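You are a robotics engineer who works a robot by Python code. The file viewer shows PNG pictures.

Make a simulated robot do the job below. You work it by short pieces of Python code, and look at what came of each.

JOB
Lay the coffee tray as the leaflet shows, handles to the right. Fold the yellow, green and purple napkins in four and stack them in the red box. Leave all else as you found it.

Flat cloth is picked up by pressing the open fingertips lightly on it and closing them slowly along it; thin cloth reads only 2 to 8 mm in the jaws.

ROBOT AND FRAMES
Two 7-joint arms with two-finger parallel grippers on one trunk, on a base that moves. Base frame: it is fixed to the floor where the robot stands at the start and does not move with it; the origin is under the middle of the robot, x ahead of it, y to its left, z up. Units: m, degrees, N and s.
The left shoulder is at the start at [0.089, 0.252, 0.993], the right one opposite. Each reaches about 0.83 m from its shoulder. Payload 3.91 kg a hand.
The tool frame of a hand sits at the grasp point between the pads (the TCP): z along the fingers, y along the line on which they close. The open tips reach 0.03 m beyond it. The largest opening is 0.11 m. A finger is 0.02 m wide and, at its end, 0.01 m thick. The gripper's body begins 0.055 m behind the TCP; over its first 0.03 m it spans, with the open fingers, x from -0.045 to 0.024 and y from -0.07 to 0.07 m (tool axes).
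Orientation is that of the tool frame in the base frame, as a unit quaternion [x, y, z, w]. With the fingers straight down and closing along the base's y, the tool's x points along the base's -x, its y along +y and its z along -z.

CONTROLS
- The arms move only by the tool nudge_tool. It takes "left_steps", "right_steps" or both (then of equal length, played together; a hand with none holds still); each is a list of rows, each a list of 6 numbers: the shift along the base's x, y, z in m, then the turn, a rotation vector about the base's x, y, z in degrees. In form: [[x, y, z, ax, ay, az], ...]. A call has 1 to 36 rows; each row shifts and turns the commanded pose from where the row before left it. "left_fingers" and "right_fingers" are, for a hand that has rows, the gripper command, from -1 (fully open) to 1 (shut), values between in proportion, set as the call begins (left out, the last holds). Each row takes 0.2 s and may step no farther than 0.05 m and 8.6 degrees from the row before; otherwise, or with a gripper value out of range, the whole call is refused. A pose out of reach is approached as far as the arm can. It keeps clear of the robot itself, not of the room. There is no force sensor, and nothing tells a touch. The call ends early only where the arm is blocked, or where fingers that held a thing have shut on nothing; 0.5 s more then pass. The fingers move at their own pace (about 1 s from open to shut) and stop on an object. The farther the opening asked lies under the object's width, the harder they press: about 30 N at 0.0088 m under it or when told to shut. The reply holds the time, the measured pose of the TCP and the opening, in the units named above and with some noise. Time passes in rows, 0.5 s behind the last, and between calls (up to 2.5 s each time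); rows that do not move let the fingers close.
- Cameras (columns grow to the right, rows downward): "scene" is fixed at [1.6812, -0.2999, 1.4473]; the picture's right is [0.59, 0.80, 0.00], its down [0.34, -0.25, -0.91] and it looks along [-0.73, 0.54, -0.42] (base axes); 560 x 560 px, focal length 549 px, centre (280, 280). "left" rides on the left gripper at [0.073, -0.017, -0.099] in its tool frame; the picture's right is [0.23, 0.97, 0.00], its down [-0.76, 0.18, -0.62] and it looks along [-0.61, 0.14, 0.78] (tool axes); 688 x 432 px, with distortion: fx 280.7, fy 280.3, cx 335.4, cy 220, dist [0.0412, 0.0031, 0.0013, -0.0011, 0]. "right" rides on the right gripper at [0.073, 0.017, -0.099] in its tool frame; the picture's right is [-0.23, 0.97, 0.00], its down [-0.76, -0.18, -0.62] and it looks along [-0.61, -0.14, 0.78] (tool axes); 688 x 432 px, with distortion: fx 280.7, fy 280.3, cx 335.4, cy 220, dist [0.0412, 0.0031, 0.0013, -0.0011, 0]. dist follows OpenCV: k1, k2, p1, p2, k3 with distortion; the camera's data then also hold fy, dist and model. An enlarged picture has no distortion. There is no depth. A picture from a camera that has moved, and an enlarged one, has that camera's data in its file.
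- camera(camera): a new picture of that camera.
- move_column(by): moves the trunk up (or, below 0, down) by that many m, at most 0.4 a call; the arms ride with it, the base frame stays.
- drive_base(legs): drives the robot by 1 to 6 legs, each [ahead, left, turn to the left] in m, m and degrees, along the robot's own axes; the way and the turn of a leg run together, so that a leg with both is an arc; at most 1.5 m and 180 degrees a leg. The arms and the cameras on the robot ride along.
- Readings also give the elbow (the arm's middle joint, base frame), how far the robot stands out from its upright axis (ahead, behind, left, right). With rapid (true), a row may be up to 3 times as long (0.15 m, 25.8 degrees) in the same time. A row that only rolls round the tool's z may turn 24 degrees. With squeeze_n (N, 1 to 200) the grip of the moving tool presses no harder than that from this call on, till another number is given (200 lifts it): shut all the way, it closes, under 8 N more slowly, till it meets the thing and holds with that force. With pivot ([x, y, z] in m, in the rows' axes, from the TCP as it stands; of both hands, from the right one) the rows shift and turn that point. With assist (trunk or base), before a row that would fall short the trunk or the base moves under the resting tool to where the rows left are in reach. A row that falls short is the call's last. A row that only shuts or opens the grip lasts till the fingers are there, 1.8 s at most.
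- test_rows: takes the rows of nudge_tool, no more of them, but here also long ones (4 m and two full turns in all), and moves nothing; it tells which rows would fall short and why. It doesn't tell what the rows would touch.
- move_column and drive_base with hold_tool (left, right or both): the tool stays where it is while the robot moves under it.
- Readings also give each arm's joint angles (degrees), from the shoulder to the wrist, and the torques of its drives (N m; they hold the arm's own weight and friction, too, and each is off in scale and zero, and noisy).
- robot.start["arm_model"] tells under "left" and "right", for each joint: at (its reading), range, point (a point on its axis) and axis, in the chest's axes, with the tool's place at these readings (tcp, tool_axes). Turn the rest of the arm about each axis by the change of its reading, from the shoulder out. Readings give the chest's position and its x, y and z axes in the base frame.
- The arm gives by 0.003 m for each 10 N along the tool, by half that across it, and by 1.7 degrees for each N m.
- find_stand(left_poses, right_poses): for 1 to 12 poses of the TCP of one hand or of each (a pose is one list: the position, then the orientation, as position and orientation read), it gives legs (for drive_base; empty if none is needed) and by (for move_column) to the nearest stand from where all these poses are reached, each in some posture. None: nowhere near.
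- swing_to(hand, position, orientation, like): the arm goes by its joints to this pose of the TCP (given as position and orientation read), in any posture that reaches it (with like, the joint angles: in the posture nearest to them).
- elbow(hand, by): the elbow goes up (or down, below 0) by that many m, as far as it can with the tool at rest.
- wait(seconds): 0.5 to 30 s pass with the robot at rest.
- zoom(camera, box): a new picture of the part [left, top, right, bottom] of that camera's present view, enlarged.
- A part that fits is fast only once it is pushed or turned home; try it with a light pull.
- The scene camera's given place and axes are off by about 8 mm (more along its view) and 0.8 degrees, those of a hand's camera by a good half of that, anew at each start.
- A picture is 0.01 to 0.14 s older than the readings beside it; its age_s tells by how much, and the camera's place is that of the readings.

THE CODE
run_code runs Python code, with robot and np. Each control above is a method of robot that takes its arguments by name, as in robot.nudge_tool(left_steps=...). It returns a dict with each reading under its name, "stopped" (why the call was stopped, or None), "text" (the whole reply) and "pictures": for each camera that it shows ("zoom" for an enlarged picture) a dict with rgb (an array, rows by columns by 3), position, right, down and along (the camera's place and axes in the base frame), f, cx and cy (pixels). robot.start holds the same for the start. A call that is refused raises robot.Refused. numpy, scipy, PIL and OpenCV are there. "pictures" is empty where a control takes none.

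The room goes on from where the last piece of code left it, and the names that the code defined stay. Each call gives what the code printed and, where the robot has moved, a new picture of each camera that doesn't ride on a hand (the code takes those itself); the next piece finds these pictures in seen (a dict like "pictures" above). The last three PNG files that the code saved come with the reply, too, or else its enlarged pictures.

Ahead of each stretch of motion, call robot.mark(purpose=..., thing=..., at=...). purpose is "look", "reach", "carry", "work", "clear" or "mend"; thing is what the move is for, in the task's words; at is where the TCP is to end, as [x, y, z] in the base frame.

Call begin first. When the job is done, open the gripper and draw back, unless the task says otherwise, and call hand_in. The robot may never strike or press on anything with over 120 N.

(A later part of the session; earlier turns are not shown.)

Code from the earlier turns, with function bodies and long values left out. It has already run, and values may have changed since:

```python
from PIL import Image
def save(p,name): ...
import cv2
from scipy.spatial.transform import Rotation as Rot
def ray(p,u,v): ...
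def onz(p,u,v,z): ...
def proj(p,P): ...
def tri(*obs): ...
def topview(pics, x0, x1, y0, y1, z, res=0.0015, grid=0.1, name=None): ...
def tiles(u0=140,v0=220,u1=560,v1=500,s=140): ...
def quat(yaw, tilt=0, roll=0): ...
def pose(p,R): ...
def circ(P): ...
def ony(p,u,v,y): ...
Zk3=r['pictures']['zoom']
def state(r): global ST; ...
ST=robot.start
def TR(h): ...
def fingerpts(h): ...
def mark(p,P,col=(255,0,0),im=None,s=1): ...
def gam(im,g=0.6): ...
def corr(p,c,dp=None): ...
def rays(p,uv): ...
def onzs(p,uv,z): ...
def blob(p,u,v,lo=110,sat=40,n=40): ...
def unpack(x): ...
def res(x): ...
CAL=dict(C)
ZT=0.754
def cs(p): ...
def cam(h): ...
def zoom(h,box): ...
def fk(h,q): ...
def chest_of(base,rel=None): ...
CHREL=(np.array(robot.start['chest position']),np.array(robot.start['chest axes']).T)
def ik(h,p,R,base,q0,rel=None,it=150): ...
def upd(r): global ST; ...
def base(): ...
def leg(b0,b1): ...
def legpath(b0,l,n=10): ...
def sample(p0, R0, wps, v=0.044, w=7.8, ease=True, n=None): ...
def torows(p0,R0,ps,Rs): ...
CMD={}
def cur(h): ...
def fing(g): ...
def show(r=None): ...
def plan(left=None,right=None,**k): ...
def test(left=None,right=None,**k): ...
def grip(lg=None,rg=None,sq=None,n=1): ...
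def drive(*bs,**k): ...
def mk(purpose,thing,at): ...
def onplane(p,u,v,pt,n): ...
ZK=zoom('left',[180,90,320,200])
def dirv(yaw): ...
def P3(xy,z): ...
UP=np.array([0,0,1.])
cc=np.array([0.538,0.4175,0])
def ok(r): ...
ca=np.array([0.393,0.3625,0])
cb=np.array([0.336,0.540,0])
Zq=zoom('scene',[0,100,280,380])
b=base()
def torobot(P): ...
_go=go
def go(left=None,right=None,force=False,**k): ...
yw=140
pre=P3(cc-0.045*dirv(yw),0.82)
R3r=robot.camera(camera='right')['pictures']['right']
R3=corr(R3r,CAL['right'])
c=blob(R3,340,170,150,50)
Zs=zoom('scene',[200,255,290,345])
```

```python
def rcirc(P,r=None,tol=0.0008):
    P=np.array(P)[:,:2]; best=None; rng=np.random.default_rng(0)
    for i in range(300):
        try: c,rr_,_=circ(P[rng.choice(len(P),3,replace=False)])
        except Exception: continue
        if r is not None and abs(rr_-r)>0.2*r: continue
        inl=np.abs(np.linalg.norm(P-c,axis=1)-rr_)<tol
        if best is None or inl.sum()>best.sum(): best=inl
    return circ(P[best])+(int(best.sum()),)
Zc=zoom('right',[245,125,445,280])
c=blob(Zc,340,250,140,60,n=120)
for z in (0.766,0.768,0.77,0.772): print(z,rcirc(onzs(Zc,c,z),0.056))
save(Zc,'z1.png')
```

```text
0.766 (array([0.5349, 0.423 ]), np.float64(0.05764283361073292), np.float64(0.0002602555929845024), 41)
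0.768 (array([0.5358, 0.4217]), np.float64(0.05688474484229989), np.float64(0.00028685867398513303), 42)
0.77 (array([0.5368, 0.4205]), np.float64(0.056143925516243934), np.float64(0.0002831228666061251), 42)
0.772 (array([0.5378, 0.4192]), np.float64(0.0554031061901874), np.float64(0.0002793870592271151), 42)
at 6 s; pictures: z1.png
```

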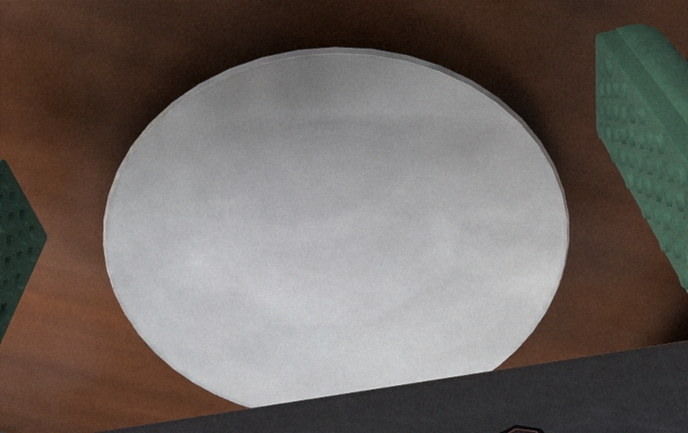

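```python
cc=np.array([0.5368,0.4205,0]); yw=140
tg=P3(cc-0.019*dirv(yw),0.789)
go(right=[(P3(cc-0.037*dirv(yw),0.792),quat(yw),0.02),(tg,None,0.009)])
Ra=cam('right')
grip(rg=0.0)
Rb=cam('right')
mk('carry','saucer',(1.035,0.455,0.789))
go(right=[(tg+0.03*UP,None,0.015)])
Rc=cam('right')
Image.fromarray(np.vstack([Ra['rgb'][60:320],Rb['rgb'][60:320],Rc['rgb'][60:320]])).save('r.png')
```

```text
t 7.6 stopped None base [0.3379, 0.1285, 55.7] chest [0.3803, 0.1873, 1.0058]
  left [0.2021, 0.7202, 0.9431] yaw 55.9 tilt 0.5 gap 0.1101 q [28.2, 108.5, 20.1, 112.8, 111.6, -93.8, 27.8] elb [-0.0541, 0.5531, 1.1051]
  right [0.5509, 0.4083, 0.7889] yaw -220.0 tilt 0.2 gap 0.1101 q [119.7, 16.6, -87.3, 124.4, -94.6, 94.3, -156.6] elb [0.836, 0.292, 0.9591]
gaps 0.1101 0.1075 None
t 9.8 stopped None base [0.3379, 0.1285, 55.7] chest [0.3804, 0.1873, 1.0058]
  left [0.2022, 0.7201, 0.9431] yaw 55.9 tilt 0.5 gap 0.1101 q [28.2, 108.5, 20.1, 112.8, 111.6, -93.8, 27.8] elb [-0.054, 0.5529, 1.1039]
  right [0.5512, 0.408, 0.8196] yaw -220.0 tilt 0.2 gap 0.1075 q [122.4, 16.4, -83.8, 124.5, -90.0, 96.4, -156.2] elb [0.8359, 0.2939, 0.9762]
at 10 s; pictures: scene, r.png
```

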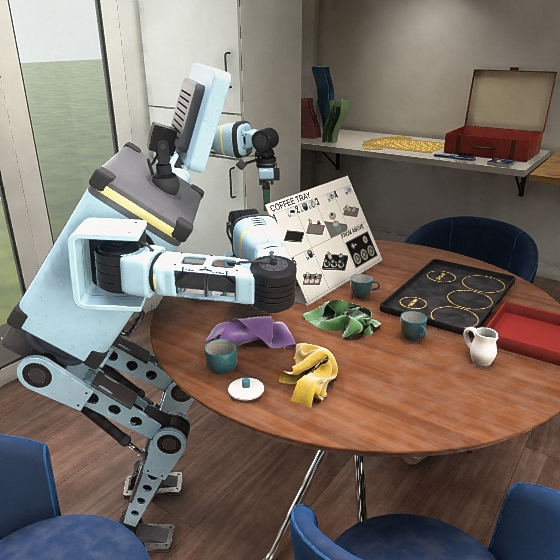

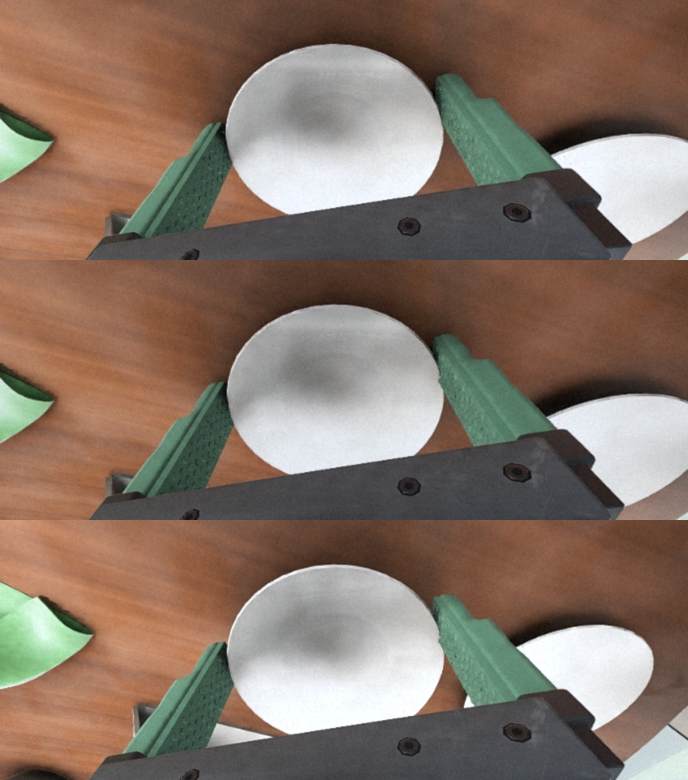

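```python
P2c=np.array([1.05,0.47,0]); yw=45
pl=P3(P2c-0.02*dirv(yw),0.789)
mk('carry','saucer',pl)
go(right=[((0.62,0.40,0.875),quat(125)),((0.90,0.43,0.885),quat(70)),(pl+0.03*UP,quat(yw))])
R4r=robot.camera(camera='right')['pictures']['right'];R4=corr(R4r,CAL['right']);save(R4,'r.png')
Zs=zoom('scene',[340,340,440,440]);Image.fromarray(mark(Zs,fingerpts('right'))).save('z1.png')
```

```text
t 13.0 stopped None base [0.3379, 0.1285, 55.7] chest [0.3805, 0.1879, 1.0048]
  left [0.2022, 0.7203, 0.9431] yaw 55.9 tilt 0.5 gap 0.1101 q [28.4, 108.5, 20.2, 112.7, 111.7, -93.9, 27.8] elb [-0.054, 0.5529, 1.1039]
  right [1.0357, 0.4555, 0.8198] yaw 44.9 tilt 0.3 gap 0.1075 q [123.3, 41.0, -80.6, 57.5, -96.0, 95.5, -153.0] elb [0.912, 0.1741, 0.9851]
at 13 s; pictures: scene, r.png, z1.png
```

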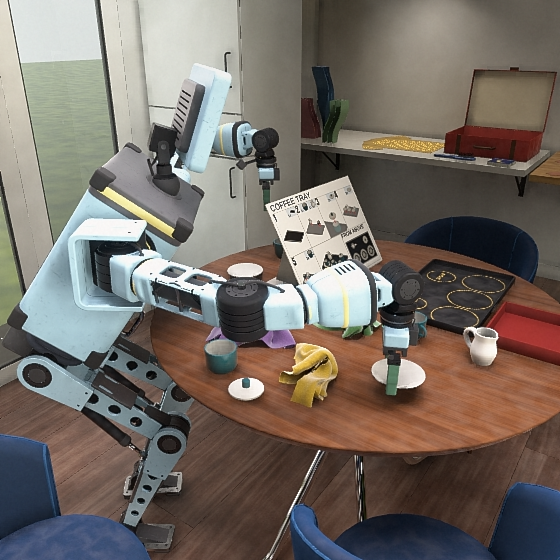

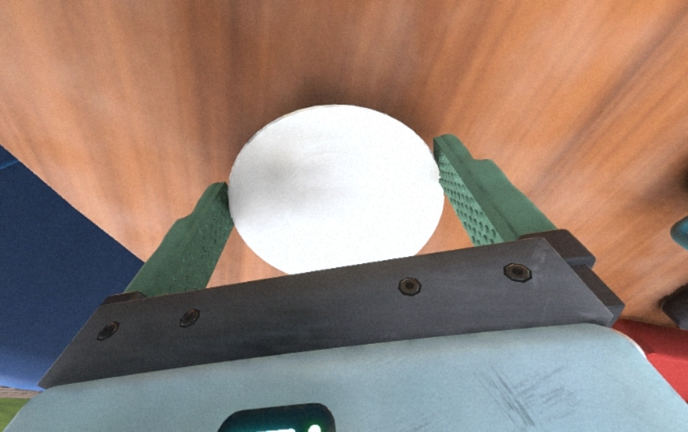

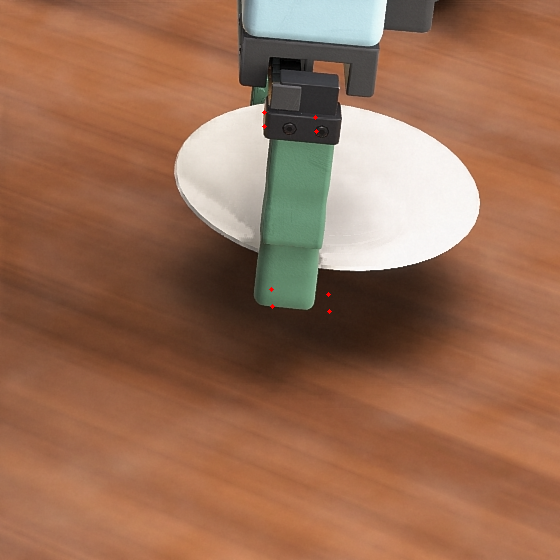

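```python
go(right=[(pl,None,0.012)],quiet=True); print(ST['right_position'],ST['right_joint torques'])
mk('clear','saucer',pl-0.03*dirv(yw)+0.06*UP)
grip(rg=0.11)
Ra=cam('right')
go(right=[(pl-0.016*dirv(yw)+0.002*UP,None,0.012),(pl-0.04*dirv(yw)+0.06*UP,None,0.035)])
R5r=robot.camera(camera='right')['pictures']['right'];R5=corr(R5r,CAL['right'])
Image.fromarray(np.vstack([Ra['rgb'],R5['rgb']])).save('r.png')
```

```text
[1.0358, 0.4564, 0.7904] [21.93, 2.35, 7.07, 0.01, 0.08, -0.09, -0.06]
gaps 0.1101 0.1101 None
t 16.1 stopped None base [0.3379, 0.1285, 55.7] chest [0.3805, 0.1877, 1.0046]
  left [0.2022, 0.7201, 0.9432] yaw 55.9 tilt 0.5 gap 0.1101 q [28.4, 108.5, 20.2, 112.7, 111.7, -93.9, 27.8] elb [-0.054, 0.553, 1.103]
  right [1.0074, 0.4271, 0.8499] yaw 45.1 tilt 0.1 gap 0.1101 q [125.9, 48.4, -81.0, 72.5, -92.9, 98.4, -145.2] elb [0.924, 0.1329, 0.9968]
at 16 s; pictures: scene, r.png
```

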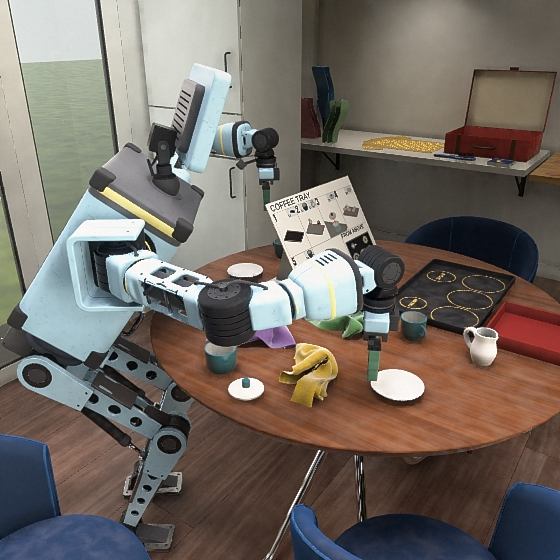

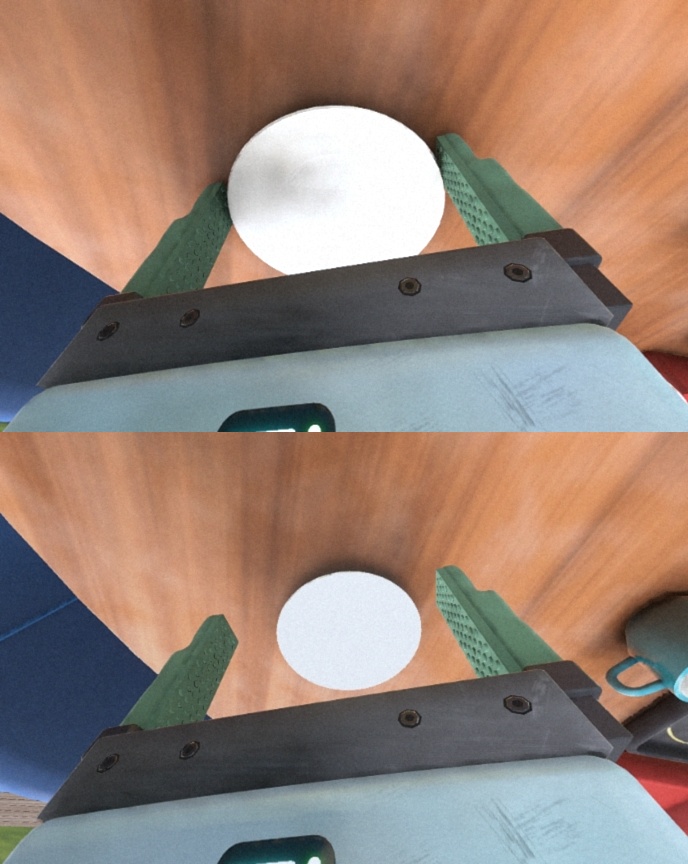

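```python
print(rcirc(onzs(R5,blob(R5,350,195,150,50,80),0.77),0.056))
mk('reach','saucer',P3(ca-0.019*dirv(150),0.789))
upd(robot.move_column(by=0.09)); CMD.clear(); show(); print(ST['chest axes'],ST['stands out'])
for yw in (130,145,160):
    tg=P3(ca-0.019*dirv(yw),0.789); pre=P3(ca-0.045*dirv(yw),0.82)
    print(yw,end=' '); test(right=[((0.65,0.37,0.87),quat(115)),(pre,quat(yw)),(P3(pre,0.795),None),(tg,None),(tg+0.04*UP,None),((0.62,0.40,0.86),quat(125)),((0.91,0.52,0.83),quat(55)),((0.91,0.52,0.789),None)])
```

```text
(array([1.0487, 0.4697]), np.float64(0.05743935156022764), np.float64(0.0003541950572919501), 76)
t 17.8 stopped None base [0.3379, 0.1286, 55.7] chest [0.3717, 0.1748, 1.0895]
  left [0.2021, 0.7201, 1.0329] yaw 55.9 tilt 0.5 gap 0.1101 q [21.8, 114.1, 18.0, 109.6, 115.1, -89.3, 25.1] elb [-0.0469, 0.5411, 1.217]
  right [1.0075, 0.4282, 0.9387] yaw 45.1 tilt 0.3 gap 0.1101 q [115.8, 44.2, -70.3, 66.9, -100.0, 103.3, -148.3] elb [0.9099, 0.143, 1.065]
[[0.4786, 0.7088, -0.5182], [-0.8287, 0.5597, 0.0], [0.29, 0.4295, 0.8552]] [0.67, 0.31, 0.63, 0.54]
130 34 rows: every row is in reach
145 34 rows: every row is in reach
160 34 rows: every row is in reach
at 18 s; pictures: scene
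```

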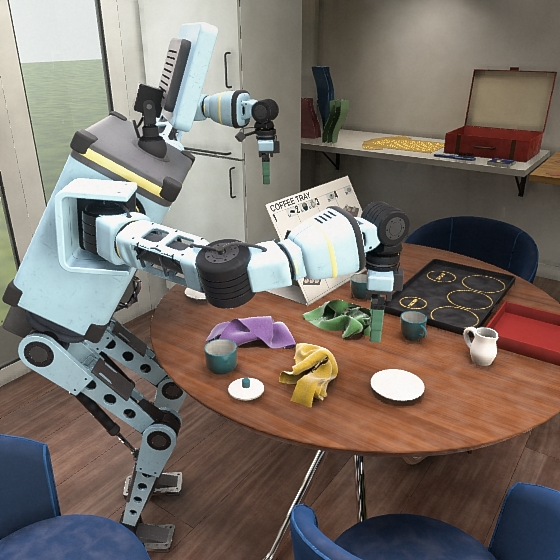

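```python
yw=135
pre=P3(ca-0.045*dirv(yw),0.82)
go(right=[((0.65,0.37,0.875),quat(110)),(pre,quat(yw))])
def saucer(h,cen,z=0.77,r=0.0561,lo=130,sat=60):
    p=cam(h); uv=proj(p,[P3(cen,z)+0.075*dirv(a) for a in range(0,360,20)])
    box=[max(0,uv[:,0].min()),max(0,uv[:,1].min()),min(688,uv[:,0].max()),min(432,uv[:,1].max())]
    Z=zoom(h,box); u,v=proj(Z,P3(cen,z))[0]
    c=blob(Z,u,v,lo,sat,n=150)
    f=rcirc(onzs(Z,c,z),r); o=Z['position']
    z2=o[2]-(o[2]-z)*r/f[1]; f2=rcirc(onzs(Z,c,z2),r)
    print('saucer',f,'-> z %.4f'%z2,f2)
    im=Z['rgb'].copy(); mark(Z,[P3(f2[0],z2)+r*dirv(a) for a in range(0,360,15)],im=im); Image.fromarray(im).save('z1.png')
    return P3(f2[0],z2)
sa=saucer('right',ca)
```

```text
t 21.2 stopped None base [0.3379, 0.1285, 55.7] chest [0.3718, 0.1746, 1.0885]
  left [0.2021, 0.7202, 1.0334] yaw 55.9 tilt 0.5 gap 0.1101 q [21.8, 114.2, 18.1, 109.5, 115.2, -89.4, 25.0] elb [-0.0469, 0.5411, 1.217]
  right [0.4244, 0.3299, 0.8209] yaw -225.2 tilt 0.1 gap 0.1101 q [106.0, -2.4, -95.5, 128.3, -105.0, 95.6, -128.1] elb [0.732, 0.3369, 0.988]
saucer (array([0.392 , 0.3648]), np.float64(0.05631223856773556), np.float64(0.0003366075611248111), 122) -> z 0.7706 (array([0.3923, 0.3644]), np.float64(0.0561000000000001), np.float64(0.0003353389007327009), 122)
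at 21 s; pictures: scene, z1.png
```

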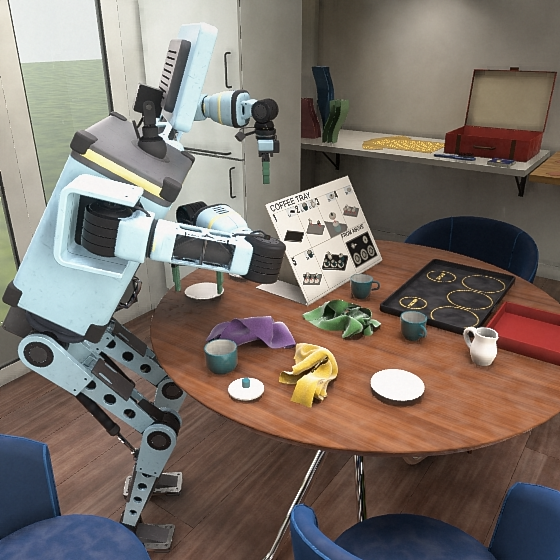

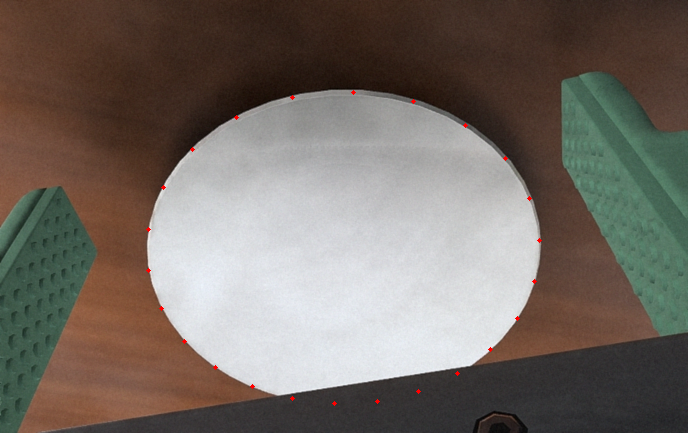

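```python
def grab_saucer(h,s,yw,tilt=0):
    tg=s-0.019*dirv(yw)+0.019*UP
    go(**{h:[(s-0.037*dirv(yw)+0.022*UP,quat(yw),0.02),(tg,None,0.009)]},quiet=True)
    grip(**{h[0]+'g':0.0})
    g=ST[h+'_finger_gap']; assert 0.104<g<0.1095,g
    return tg
tg=grab_saucer('right',sa,yw)
P3c=np.array([0.925,0.54,0]); yw=55
pl=P3(P3c-0.02*dirv(yw),0.792)
mk('carry','saucer',pl)
go(right=[(tg+0.03*UP,None,0.025),((0.62,0.39,0.87),quat(110)),((0.84,0.47,0.875),quat(70)),(pl+0.035*UP,quat(yw))])
R6=cam('right');save(R6,'r.png')
Zs=zoom('scene',[310,290,430,410]);save(Zs,'z1.png')
```

```text
gaps 0.1101 0.1072 None
t 27.4 stopped None base [0.3378, 0.1285, 55.7] chest [0.3718, 0.1746, 1.0885]
  left [0.2021, 0.7201, 1.0337] yaw 55.9 tilt 0.5 gap 0.1101 q [21.9, 114.2, 18.1, 109.5, 115.2, -89.4, 25.0] elb [-0.047, 0.5409, 1.217]
  right [0.9137, 0.5227, 0.8279] yaw 55.1 tilt 0.3 gap 0.1072 q [110.2, 30.2, -79.8, 63.2, -100.7, 89.4, -146.8] elb [0.8741, 0.2149, 1.025]
at 27 s; pictures: scene, r.png, z1.png
```

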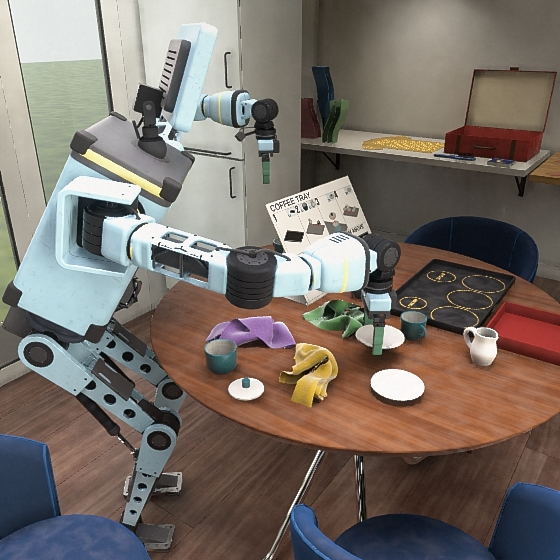

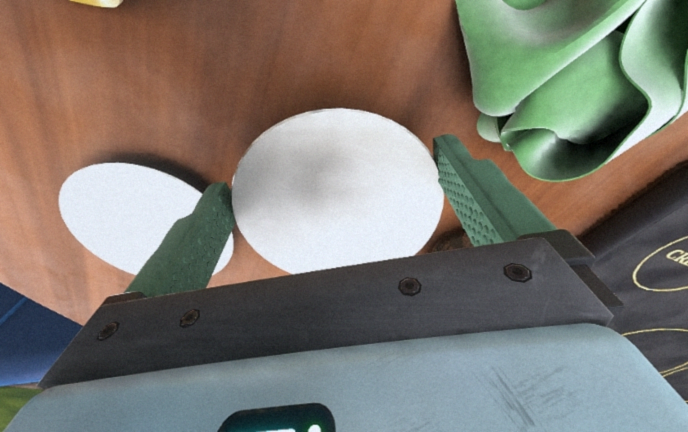

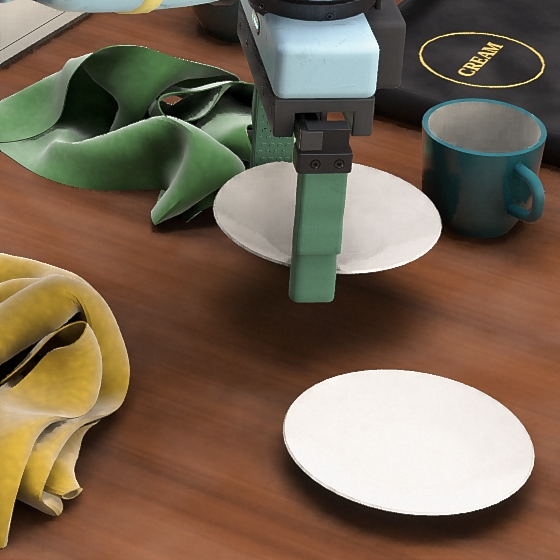

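```python
print(onz(R6,505,150,ZT+.01),onz(R6,480,130,ZT+.005))
go(right=[(pl,None,0.012)],quiet=True); print(ST['right_position'])
mk('clear','saucer',pl-0.03*dirv(yw)+0.06*UP)
grip(rg=0.11)
# cup K3
Zk=cs(Zk3)
rimL=[(152,212),(175,170),(215,140),(265,130),(330,142),(390,180),(430,235),(446,285),(435,335),(400,376),(340,397),(270,387),(225,362)]
rimS=[(209,190),(220,207),(250,217),(290,221),(215,172),(240,159),(265,153)]
for z in (0.81,0.815,0.82,0.825): print(z,circ(onzs(ZK,rimL,z)),circ(onzs(Zk,rimS,z)))
print(onz(ZK,520,140,0.80),onz(ZK,432,200,0.81))
for yl in (30,56,80,100):
    pre=P3(cb-0.045*dirv(yl),0.82)
    print(yl,end=' ');test(left=[((0.27,0.57,0.92),quat(56+(yl-56)*.5)),(pre,quat(yl)),(P3(cb-0.019*dirv(yl),0.789),None)])
```

```text
[0.8414 0.6046 0.764 ] [0.8445 0.5849 0.759 ]
[0.9126, 0.5232, 0.7931]
gaps 0.1101 0.1101 None
0.81 (array([0.2887, 0.7236]), np.float64(0.031434693223189515), np.float64(0.00022508955572600055)) (array([0.291 , 0.7202]), np.float64(0.030825719490074347), np.float64(0.0006291086236844427))
0.815 (array([0.2861, 0.722 ]), np.float64(0.030729798629079767), np.float64(0.00022004212580863165)) (array([0.3018, 0.7122]), np.float64(0.03058505634932541), np.float64(0.0006241970349281898))
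0.82 (array([0.2835, 0.7204]), np.float64(0.03002490403499241), np.float64(0.00021499469589127132)) (array([0.3126, 0.7042]), np.float64(0.030344393208564937), np.float64(0.0006192854461719215))
0.825 (array([0.2809, 0.7187]), np.float64(0.029320009440902555), np.float64(0.00020994726597390389)) (array([0.3234, 0.6963]), np.float64(0.030103730067807408), np.float64(0.000614373857415658))
[0.2334 0.7175 0.8   ] [0.2536 0.7192 0.81  ]
30 10 rows: left hand would fall short: row 6, 7, 8 (row 6: joint 4 at its end (1 is at the shoulder); short by 0.008 m and 1.0 degrees; another posture of the arm reaches the last pose; with assist the robot looks for a place from which the rows are in reach)
56 10 rows: left hand would fall short: row 6, 7, 8 (row 6: joint 4 at its end (1 is at the shoulder); short by 0.016 m and 0.0 degrees; another posture of the arm reaches the last pose; with assist the robot looks for a place from which the rows are in reach)
80 10 rows: left hand would fall short: row 6, 7, 8 (row 6: joint 4 at its end (1 is at the shoulder); short by 0.023 m and 2.0 degrees; another posture of the arm reaches the last pose; with assist the robot looks for a place from which the rows are in reach)
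100 10 rows: left hand would fall short: row 6, 7, 8 (row 6: joint 4 at its end (1 is at the shoulder); short by 0.024 m and 3.0 degrees; another posture of the arm reaches the last pose; with assist the robot looks for a place from which the rows are in reach)
at 29 s; pictures: scene
```

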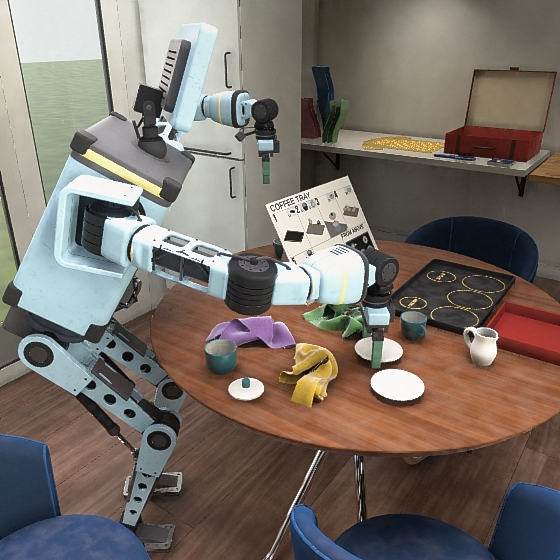

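```python
def fromrobot(p,b=None):
    b=base() if b is None else b
    return Rot.from_euler('z',b[2],degrees=True).apply(np.array(p,float))+np.array([b[0],b[1],0])
go(right=[(pl-0.016*dirv(yw)+0.002*UP,None,0.012),(pl-0.045*dirv(yw)+0.06*UP,None,0.035),(fromrobot((0.37,-0.17,0.93)),quat(72))])
R7=cam('right');save(R7,'r.png')
Ks=np.array([-0.06,0.53,15.]); mid=np.array([0.09,0.235,37.])
rel=torobot(TR('right')[0]); b0=base()
for b0_,b1_ in((b0,mid),(mid,Ks)):
    for bb in legpath(b0_,leg(b0_,b1_),4): print(bb.round(2),fromrobot(rel,bb).round(2),round(np.hypot(bb[0]-.726,bb[1]-.662),3))
mk('reach','saucer and cup',P3(cb,0.789))
drive(mid,Ks)
```

```text
t 31.7 stopped None base [0.3379, 0.1285, 55.7] chest [0.3717, 0.1748, 1.089]
  left [0.202, 0.7203, 1.0335] yaw 55.9 tilt 0.5 gap 0.1101 q [21.8, 114.2, 18.0, 109.5, 115.1, -89.3, 25.1] elb [-0.0469, 0.5409, 1.2169]
  right [0.6863, 0.3374, 0.9315] yaw 72.0 tilt 0.4 gap 0.1101 q [115.5, 45.6, -74.8, 133.8, -85.4, 100.8, -108.0] elb [0.912, 0.1351, 1.0611]
[ 0.34  0.13 55.7 ] [0.69 0.34 0.93] 0.66
[ 0.27  0.15 51.03] [0.64 0.33 0.93] 0.686
[ 0.21  0.17 46.35] [0.59 0.32 0.93] 0.712
[ 0.15  0.2  41.68] [0.54 0.32 0.93] 0.739
[ 0.09  0.23 37.  ] [0.49 0.32 0.93] 0.766
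[ 0.09  0.24 37.  ] [0.49 0.32 0.93] 0.766
[ 0.04  0.3  31.5 ] [0.45 0.35 0.93] 0.772
[ 0.    0.38 26.  ] [0.41 0.38 0.93] 0.78
[-0.03  0.45 20.5 ] [0.37 0.42 0.93] 0.788
[-0.06  0.53 15.  ] [0.34 0.46 0.93] 0.797
t 37.5 stopped None base [-0.0649, 0.5354, 15.6] chest [-0.0087, 0.5492, 1.0891]
  left [0.2182, 1.0732, 1.033] yaw 15.2 tilt 0.5 gap 0.1101 q [21.8, 114.2, 18.0, 109.5, 115.2, -89.3, 25.0] elb [-0.087, 1.098, 1.217]
  right [0.3365, 0.4676, 0.9314] yaw 31.3 tilt 0.1 gap 0.1101 q [115.5, 45.7, -74.8, 133.6, -85.3, 100.7, -108.2] elb [0.3761, 0.166, 1.0608]
stands out [0.46, 0.31, 0.63, 0.54]
at 38 s; pictures: scene, r.png
```

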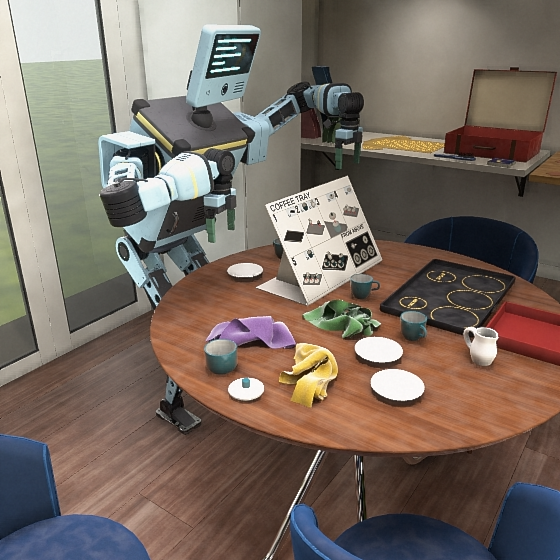

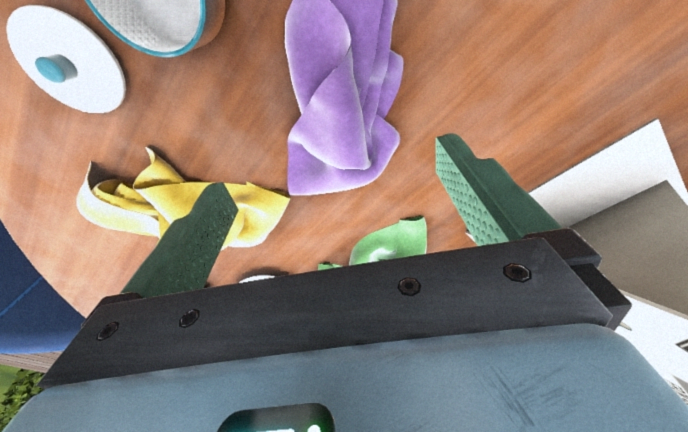

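```python
L2=cam('left'); save(L2,'l.png')
K3=np.array([0.289,0.724,0.809])
yw=31
mk('reach','saucer and cup',P3(K3,0.80))
go(left=[((0.225,0.88,0.97),quat(11)),(P3(K3,0.875)-0.01*dirv(7),quat(7))],right=[(P3(cb-0.045*dirv(yw),0.82),quat(yw))],lg=0.095)
sb=saucer('right',cb)
L3=cam('left'); save(L3,'r.png')
```

```text
NOT MOVED: left hand would fall short: row 10 (row 10: joint 2 at its end (1 is at the shoulder); short by 0.011 m and 0.0 degrees; another posture of the arm reaches the last pose; with assist the robot looks for a place from which the rows are in reach)
Traceback (most recent call last):
  File "code32", line 6, in <module>
    go(left=[((0.225,0.88,0.97),quat(11)),(P3(K3,0.875)-0.01*dirv(7),quat(7))],right=[(P3(cb-0.045*dirv(yw),0.82),quat(yw))],lg=0.095)
    ~~^^^^^^^^^^^^^^^^^^^^^^^^^^^^^^^^^^^^^^^^^^^^^^^^^^^^^^^^^^^^^^^^^^^^^^^^^^^^^^^^^^^^^^^^^^^^^^^^^^^^^^^^^^^^^^^^^^^^^^^^^^^^^^^^
  File "code22", line 8, in go
    if not ok(r): print('NOT MOVED:',r['text']); raise RuntimeError('path short')
                                                 ^^^^^^^^^^^^^^^^^^^^^^^^^^^^^^^^
RuntimeError: path short
at 38 s; pictures: scene, l.png
```

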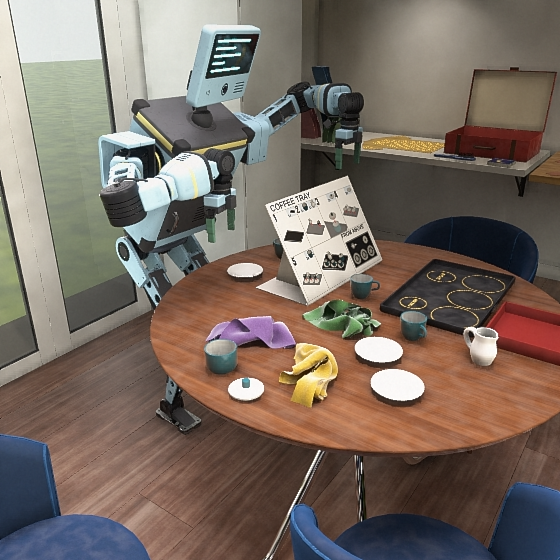

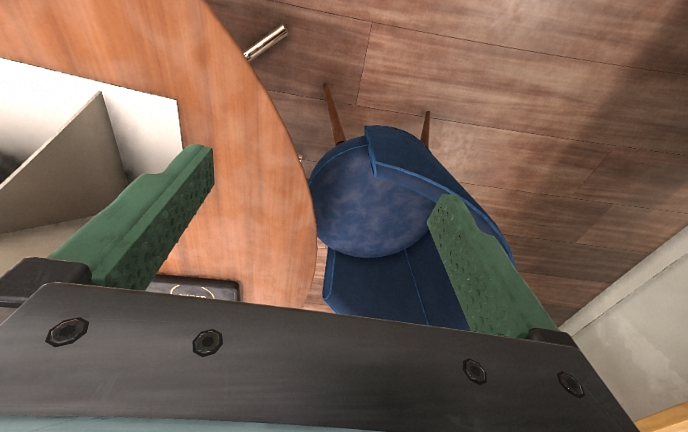

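```python
def chrel():
    b=base(); Rz=Rot.from_euler('z',-b[2],degrees=True).as_matrix()
    return Rz@(np.array(ST['chest position'])-np.array([b[0],b[1],0])),Rz@np.array(ST['chest axes']).T
CH0=CHREL; CHREL=chrel(); CH1=CHREL; print(CHREL)
def wfk(h,q):
    c,M=chest_of(base()); P,R,pts,_=fk(h,q); return M@P+c,Rot.from_matrix(M@R),pts@M.T+c
q0=np.array(ST['left_joint angles'])
for tgt in [(0.20,0.93,0.98),(0.25,0.80,0.93),(0.279,0.723,0.875)]:
    q1,err,el=ik('left',tgt,quat(7),base(),[112,40,80,120,92,-95,110]); print(tgt,q1.round(),err,el)
    for s in np.linspace(0,1,7):
        P,R,pts=wfk('left',q0+(q1-q0)*s); print('   ',P.round(3),'wrist',pts[5].round(2),'elb',pts[3].round(2),'tilt',round(np.degrees(np.arccos(-R.as_matrix()[2,2]))))
print('chair C legs',onz(L2,325,84,0),onz(L2,428,112,0),'table foot',onz(L2,284,30,0),'wall',onz(L2,688,227,0),onz(L2,560,327,0))
```

```text
(array([ 0.0578, -0.0018,  1.0891]), array([[ 0.8551,  0.0055,  0.5185],
       [-0.0053,  1.    , -0.002 ],
       [-0.5184, -0.0011,  0.8551]]))
(0.2, 0.93, 0.98) [  99.   68.  -45.  134.  102. -113.   57.] 0.0002823254944001256 [-0.0039  1.1246  1.0441]
    [0.218 1.073 1.033] wrist [0.22 1.07 1.22] elb [-0.09  1.1   1.22] tilt 0
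    [0.185 1.076 1.016] wrist [0.19 1.09 1.21] elb [-0.12  1.11  1.18] tilt 3
    [0.169 1.062 0.995] wrist [0.17 1.08 1.18] elb [-0.13  1.12  1.13] tilt 7
    [0.168 1.035 0.978] wrist [0.17 1.06 1.17] elb [-0.12  1.12  1.09] tilt 9
    [0.177 1.001 0.969] wrist [0.18 1.03 1.16] elb [-0.09  1.13  1.06] tilt 9
    [0.189 0.965 0.97 ] wrist [0.19 0.98 1.16] elb [-0.05  1.13  1.04] tilt 6
    [0.2  0.93 0.98] wrist [0.2  0.93 1.17] elb [-0.    1.12  1.04] tilt 0
(0.25, 0.8, 0.93) [ 101.   42.  -58.  133.   90. -113.   79.] 0.000275971891244807 [0.1329 1.0589 0.9996]
    [0.218 1.073 1.033] wrist [0.22 1.07 1.22] elb [-0.09  1.1   1.22] tilt 0
    [0.184 1.078 0.989] wrist [0.19 1.1  1.18] elb [-0.12  1.12  1.15] tilt 6
    [0.179 1.049 0.944] wrist [0.19 1.09 1.13] elb [-0.12  1.13  1.08] tilt 13
    [0.197 0.996 0.914] wrist [0.21 1.05 1.1 ] elb [-0.08  1.13  1.02] tilt 16
    [0.222 0.929 0.905] wrist [0.24 0.98 1.09] elb [-0.02  1.12  0.99] tilt 16
    [0.242 0.861 0.913] wrist [0.26 0.89 1.1 ] elb [0.06 1.09 0.98] tilt 11
    [0.25 0.8  0.93] wrist [0.25 0.8  1.12] elb [0.13 1.06 1.  ] tilt 0
(0.279, 0.723, 0.875) [  95.   27.  -65.  126.   77. -113.   83.] 0.00024995688550929655 [0.1805 0.9924 0.9511]
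    [0.218 1.073 1.033] wrist [0.22 1.07 1.22] elb [-0.09  1.1   1.22] tilt 0
    [0.184 1.086 0.969] wrist [0.19 1.11 1.16] elb [-0.12  1.12  1.14] tilt 7
    [0.185 1.053 0.904] wrist [0.2  1.1  1.09] elb [-0.11  1.13  1.05] tilt 14
    [0.212 0.985 0.86 ] wrist [0.23 1.04 1.04] elb [-0.06  1.12  0.98] tilt 19
    [0.247 0.898 0.844] wrist [0.27 0.95 1.02] elb [0.01 1.09 0.94] tilt 19
    [0.272 0.806 0.854] wrist [0.3  0.84 1.04] elb [0.1  1.05 0.93] tilt 12
    [0.279 0.723 0.875] wrist [0.28 0.72 1.07] elb [0.18 0.99 0.95] tilt 0
chair C legs [0.3887 1.1285 0.    ] [0.2914 1.5272 0.    ] table foot [0.3087 0.9387 0.    ] wall [ 0.1592  3.0147 -0.    ] [1.0411 3.3038 0.    ]
at 38 s; pictures: none, as the robot has not moved
```

```python
q1,err,el=ik('left',(0.24,0.80,0.93),quat(7),base(),[112,45,-72,130,88,-100,90]); print(q1.round(),el)
upd(robot.swing_to(hand='left',position=[0.24,0.80,0.93],orientation=[float(a) for a in quat(7).as_quat()],like=[float(a) for a in q1])); CMD.clear(); show()
go(left=[(P3(K3,0.87)-0.01*dirv(7),quat(7))],right=[(P3(cb-0.045*dirv(yw),0.82),quat(yw))],lg=0.09)
sb=saucer('right',cb)
L3=cam('left'); save(L3,'l.png')
```

```text
[ 113.   47.  -72.  135.   94. -103.   80.] [0.122  1.0764 1.05  ]
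t 41.5 stopped None base [-0.0648, 0.5351, 15.6] chest [-0.0085, 0.5476, 1.0895]
  left [0.2401, 0.7999, 0.9305] yaw 7.0 tilt 0.1 gap 0.1101 q [111.1, 46.5, -70.1, 135.0, 93.8, -103.8, 79.4] elb [0.1218, 1.0751, 1.045]
  right [0.3367, 0.4663, 0.9314] yaw 31.3 tilt 0.2 gap 0.1101 q [115.4, 45.6, -74.8, 133.6, -85.4, 100.7, -108.2] elb [0.3761, 0.166, 1.0608]
t 42.7 stopped None base [-0.0648, 0.5351, 15.6] chest [-0.0084, 0.5477, 1.0881]
  left [0.2796, 0.7226, 0.869] yaw 7.0 tilt 0.2 gap 0.0899 q [109.5, 31.1, -81.4, 125.8, 83.1, -98.0, 85.1] elb [0.1881, 1.0139, 1.0211]
  right [0.2974, 0.5166, 0.8195] yaw 30.9 tilt 0.1 gap 0.1101 q [103.7, 35.0, -86.5, 132.7, -105.0, 94.8, -98.9] elb [0.3861, 0.222, 0.9922]
saucer (array([0.3408, 0.5447]), np.float64(0.056251563482908745), np.float64(0.00021328332095745155), 115) -> z 0.7704 (array([0.3405, 0.5446]), np.float64(0.05610000000000604), np.float64(0.00021270865314433675), 115)
at 43 s; pictures: scene, z1.png, l.png
```

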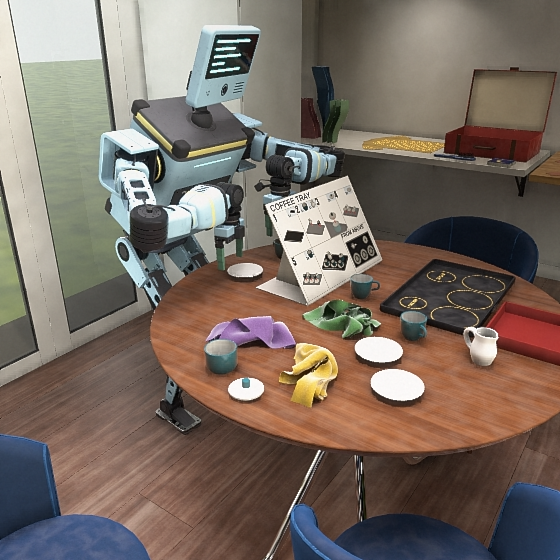

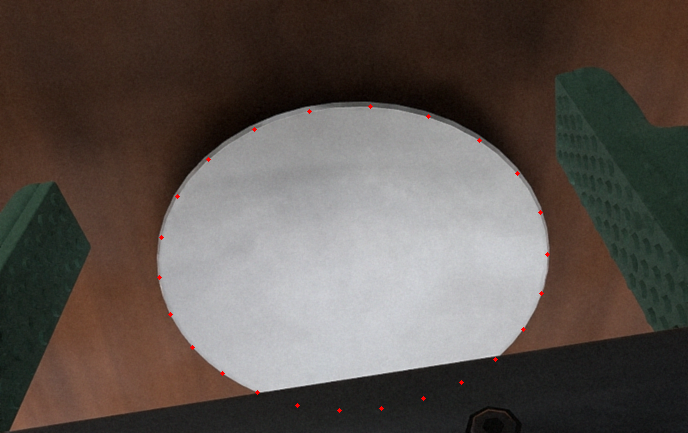

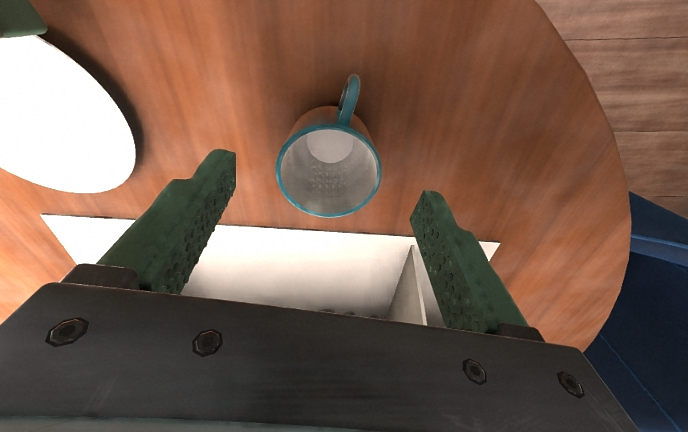

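```python
def around(h,cen,rad):
    p=cam(h); uv=proj(p,[np.array(cen)+rad*dirv(a) for a in range(0,360,20)])
    return zoom(h,[max(0,uv[:,0].min()),max(0,uv[:,1].min()),min(688,uv[:,0].max()),min(432,uv[:,1].max())])
def tealrim(Z,cen,z,r0,r1):
    # inner edge of the teal rim, by radial search on the plane z
    pts=[]; g=cv2.GaussianBlur(Z['rgb'].astype(np.float32),(0,0),1.0); tl=((g[...,1]+g[...,2])/2-g[...,0])/(g.mean(2)+20)
    rs=np.linspace(r0,r1,120)
    for a in range(0,360,4):
        P=P3(cen,z)+rs[:,None]*dirv(a); uv=proj(Z,P).astype(np.float32)
        v=cv2.remap(tl,uv[:,:1],uv[:,1:],cv2.INTER_LINEAR)[:,0]
        if v.max()<0.25: continue
        th=(v.max()+np.median(v[:10]))/2; i=np.argmax(v>th)
        if i>0: pts.append(uv[i])
    return np.array(pts)
def cup(h,cen,ri=None,rad=0.07,name='z1.png',r0=0.015,r1=0.042):
    Z=around(h,cen,rad); uv=tealrim(Z,cen,cen[2],r0,r1); z=cen[2]
    f=rcirc(onzs(Z,uv,z),tol=0.0005); print('rim inner',f)
    if ri is not None:
        o=Z['position']; z=o[2]-(o[2]-z)*ri/f[1]; f=rcirc(onzs(Z,uv,z),tol=0.0005); print(' -> z %.4f'%z,f)
    im=Z['rgb'].copy(); mark(Z,[P3(f[0],z)+f[1]*dirv(a) for a in range(0,360,15)],im=im); Image.fromarray(im).save(name)
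    return P3(f[0],z),Z,uv
k3,Zc3,uv3=cup('left',K3)
uvK=tealrim(ZK,K3,K3[2],0.015,0.04)
for z in (0.805,0.81,0.815): print(z,rcirc(onzs(Zc3,uv3,z),tol=.0005),rcirc(onzs(ZK,uvK,z),tol=.0005))
```

```text
rim inner (array([0.2893, 0.7248]), np.float64(0.02923610919924994), np.float64(0.0002218207567843049), 85)
0.805 (array([0.2915, 0.7255]), np.float64(0.030021639597144583), np.float64(0.00022778074777202333), 85) (array([0.2913, 0.7252]), np.float64(0.029450882267765408), np.float64(0.00011321341633189272), 77)
0.81 (array([0.2888, 0.7246]), np.float64(0.02903972659976151), np.float64(0.0002203307590373876), 85) (array([0.2887, 0.7236]), np.float64(0.028804957129613267), np.float64(0.00011073038743915131), 77)
0.815 (array([0.286 , 0.7237]), np.float64(0.028066319259448035), np.float64(0.000222809987299136), 86) (array([0.2861, 0.722 ]), np.float64(0.028159031991418622), np.float64(0.00010824735854640926), 77)
at 43 s; pictures: z1.png
```

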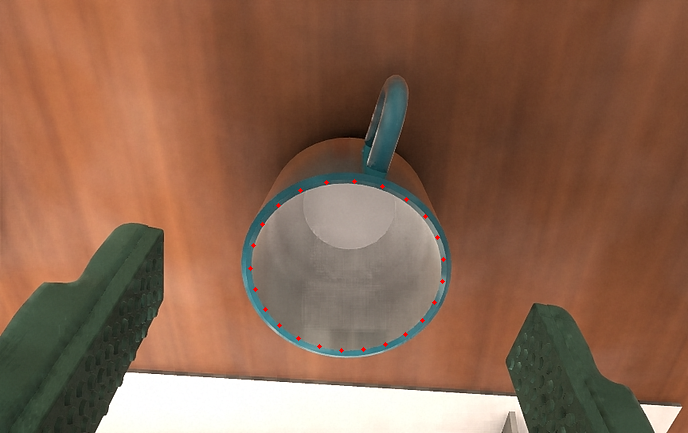

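```python
k3=np.array([0.2870,0.7240,0.8135]); RI=0.0284
for uv,z in (((379,165),0.805),((396,82),0.797)):
    d=onz(Zc3,*uv,z)-k3; print(np.degrees(np.arctan2(d[1],d[0])),np.linalg.norm(d[:2]))
s=sb-0.0008*dirv(yw)
tgR=s-0.019*dirv(yw)+0.019*UP; tgL=P3(k3,0.803)
go(right=[(s-0.037*dirv(yw)+0.022*UP,quat(yw),0.02),(tgR,None,0.009)],left=[(P3(k3,0.83),quat(7),0.03),(tgL,None,0.015)],quiet=True)
grip(lg=0.0,rg=0.0)
assert 0.104<ST['right_finger_gap']<0.1095 and 0.055<ST['left_finger_gap']<0.066
mk('carry','saucer and cup',(1.15,0.6,0.79))
wl=[(tgL+0.04*UP,None,0.025),(fromrobot((0.34,0.115,0.93)),quat(20))]
wr=[(tgR+0.04*UP,None,0.025),(fromrobot((0.34,-0.115,0.93)),quat(25))]
test(left=wl,right=wr)
```

```text
-177.48196522487547 0.030910925227573063
-175.7485587063152 0.05045574386961683
gaps 0.0627 0.1074 None
6 rows: every row is in reach
at 45 s; pictures: scene
```

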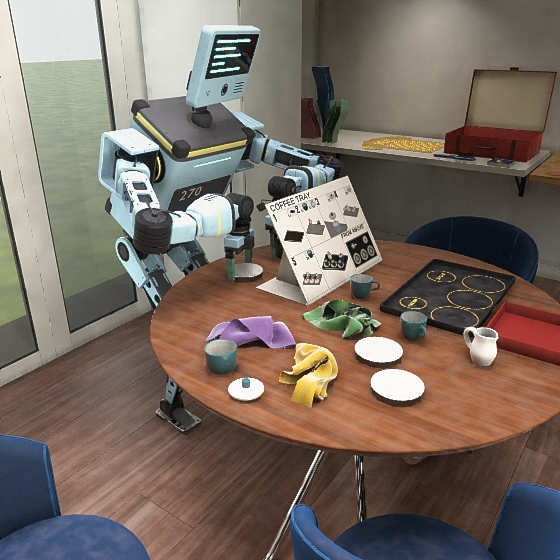

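```python
wl=[(tgL+0.04*UP,None,0.025),(fromrobot((0.37,0.13,1.09)),quat(12))]
wr=[(tgR+0.04*UP,None,0.025),(fromrobot((0.37,-0.13,1.09)),quat(22))]
go(left=wl,right=wr)
print(ST['stands out'])
def nt(n,t,h=19.): return np.array([n*0.946-t*0.326,n*0.326+t*0.946,h])
Ra=cam('right');La=cam('left')
Image.fromarray(np.vstack([La['rgb'],Ra['rgb']])).save('r.png')
```

```text
t 47.4 stopped None base [-0.0648, 0.535, 15.6] chest [-0.0081, 0.5477, 1.089]
  left [0.2565, 0.7597, 1.0898] yaw 11.8 tilt 0.2 gap 0.0627 q [144.1, 37.0, -76.9, 119.4, 120.0, -103.3, 84.5] elb [0.144, 1.0339, 1.1951]
  right [0.3265, 0.5089, 1.0902] yaw 22.3 tilt 0.1 gap 0.107 q [144.6, 35.4, -77.6, 118.5, -60.2, 102.7, -98.3] elb [0.3721, 0.2149, 1.199]
[0.43, 0.31, 0.5, 0.49]
at 47 s; pictures: scene, r.png
```

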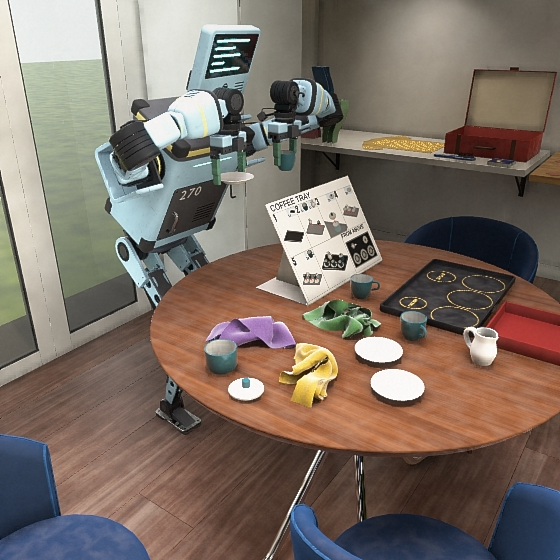

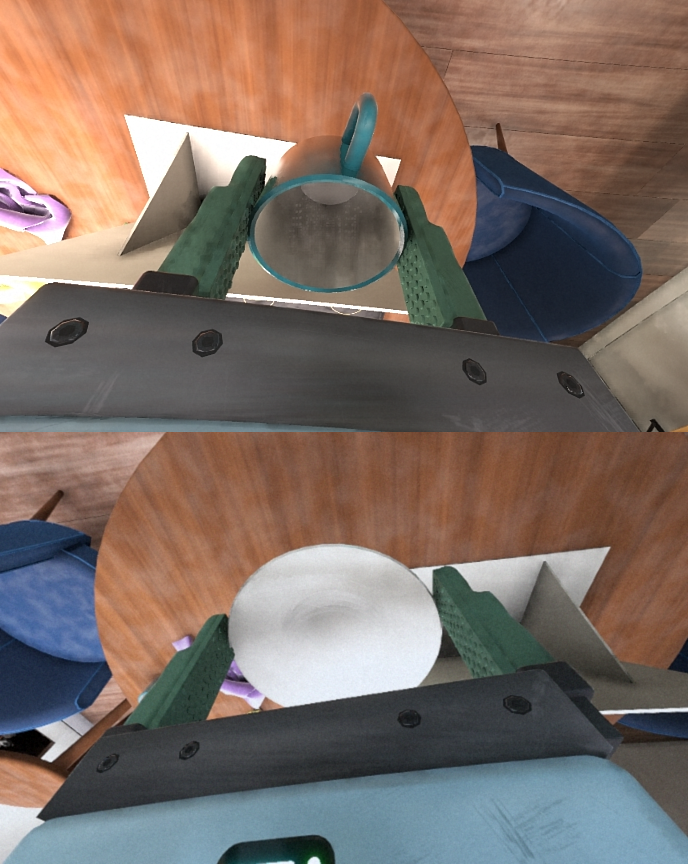

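```python
drive(nt(0.31,0.95),nt(0.33,1.70))
Ra=cam('right');La=cam('left')
Image.fromarray(np.vstack([La['rgb'],Ra['rgb']])).save('r.png')
topview([Ra,La],-0.2,2.2,0.8,3.2,0.0,res=0.003,grid=0.2,name='floor.png');
```

```text
t 58.4 stopped None base [-0.2415, 1.7292, 19.3] chest [-0.1883, 1.7514, 1.089]
  left [0.0614, 1.9809, 1.0896] yaw 15.6 tilt 0.1 gap 0.0627 q [144.0, 37.0, -76.8, 119.4, 119.9, -103.3, 84.6] elb [-0.069, 2.2467, 1.195]
  right [0.148, 1.7358, 1.09] yaw 26.0 tilt 0.2 gap 0.107 q [144.6, 35.4, -77.6, 118.5, -60.3, 102.6, -98.3] elb [0.214, 1.445, 1.199]
stands out [0.43, 0.31, 0.5, 0.49]
at 58 s; pictures: scene, r.png, floor.png
```

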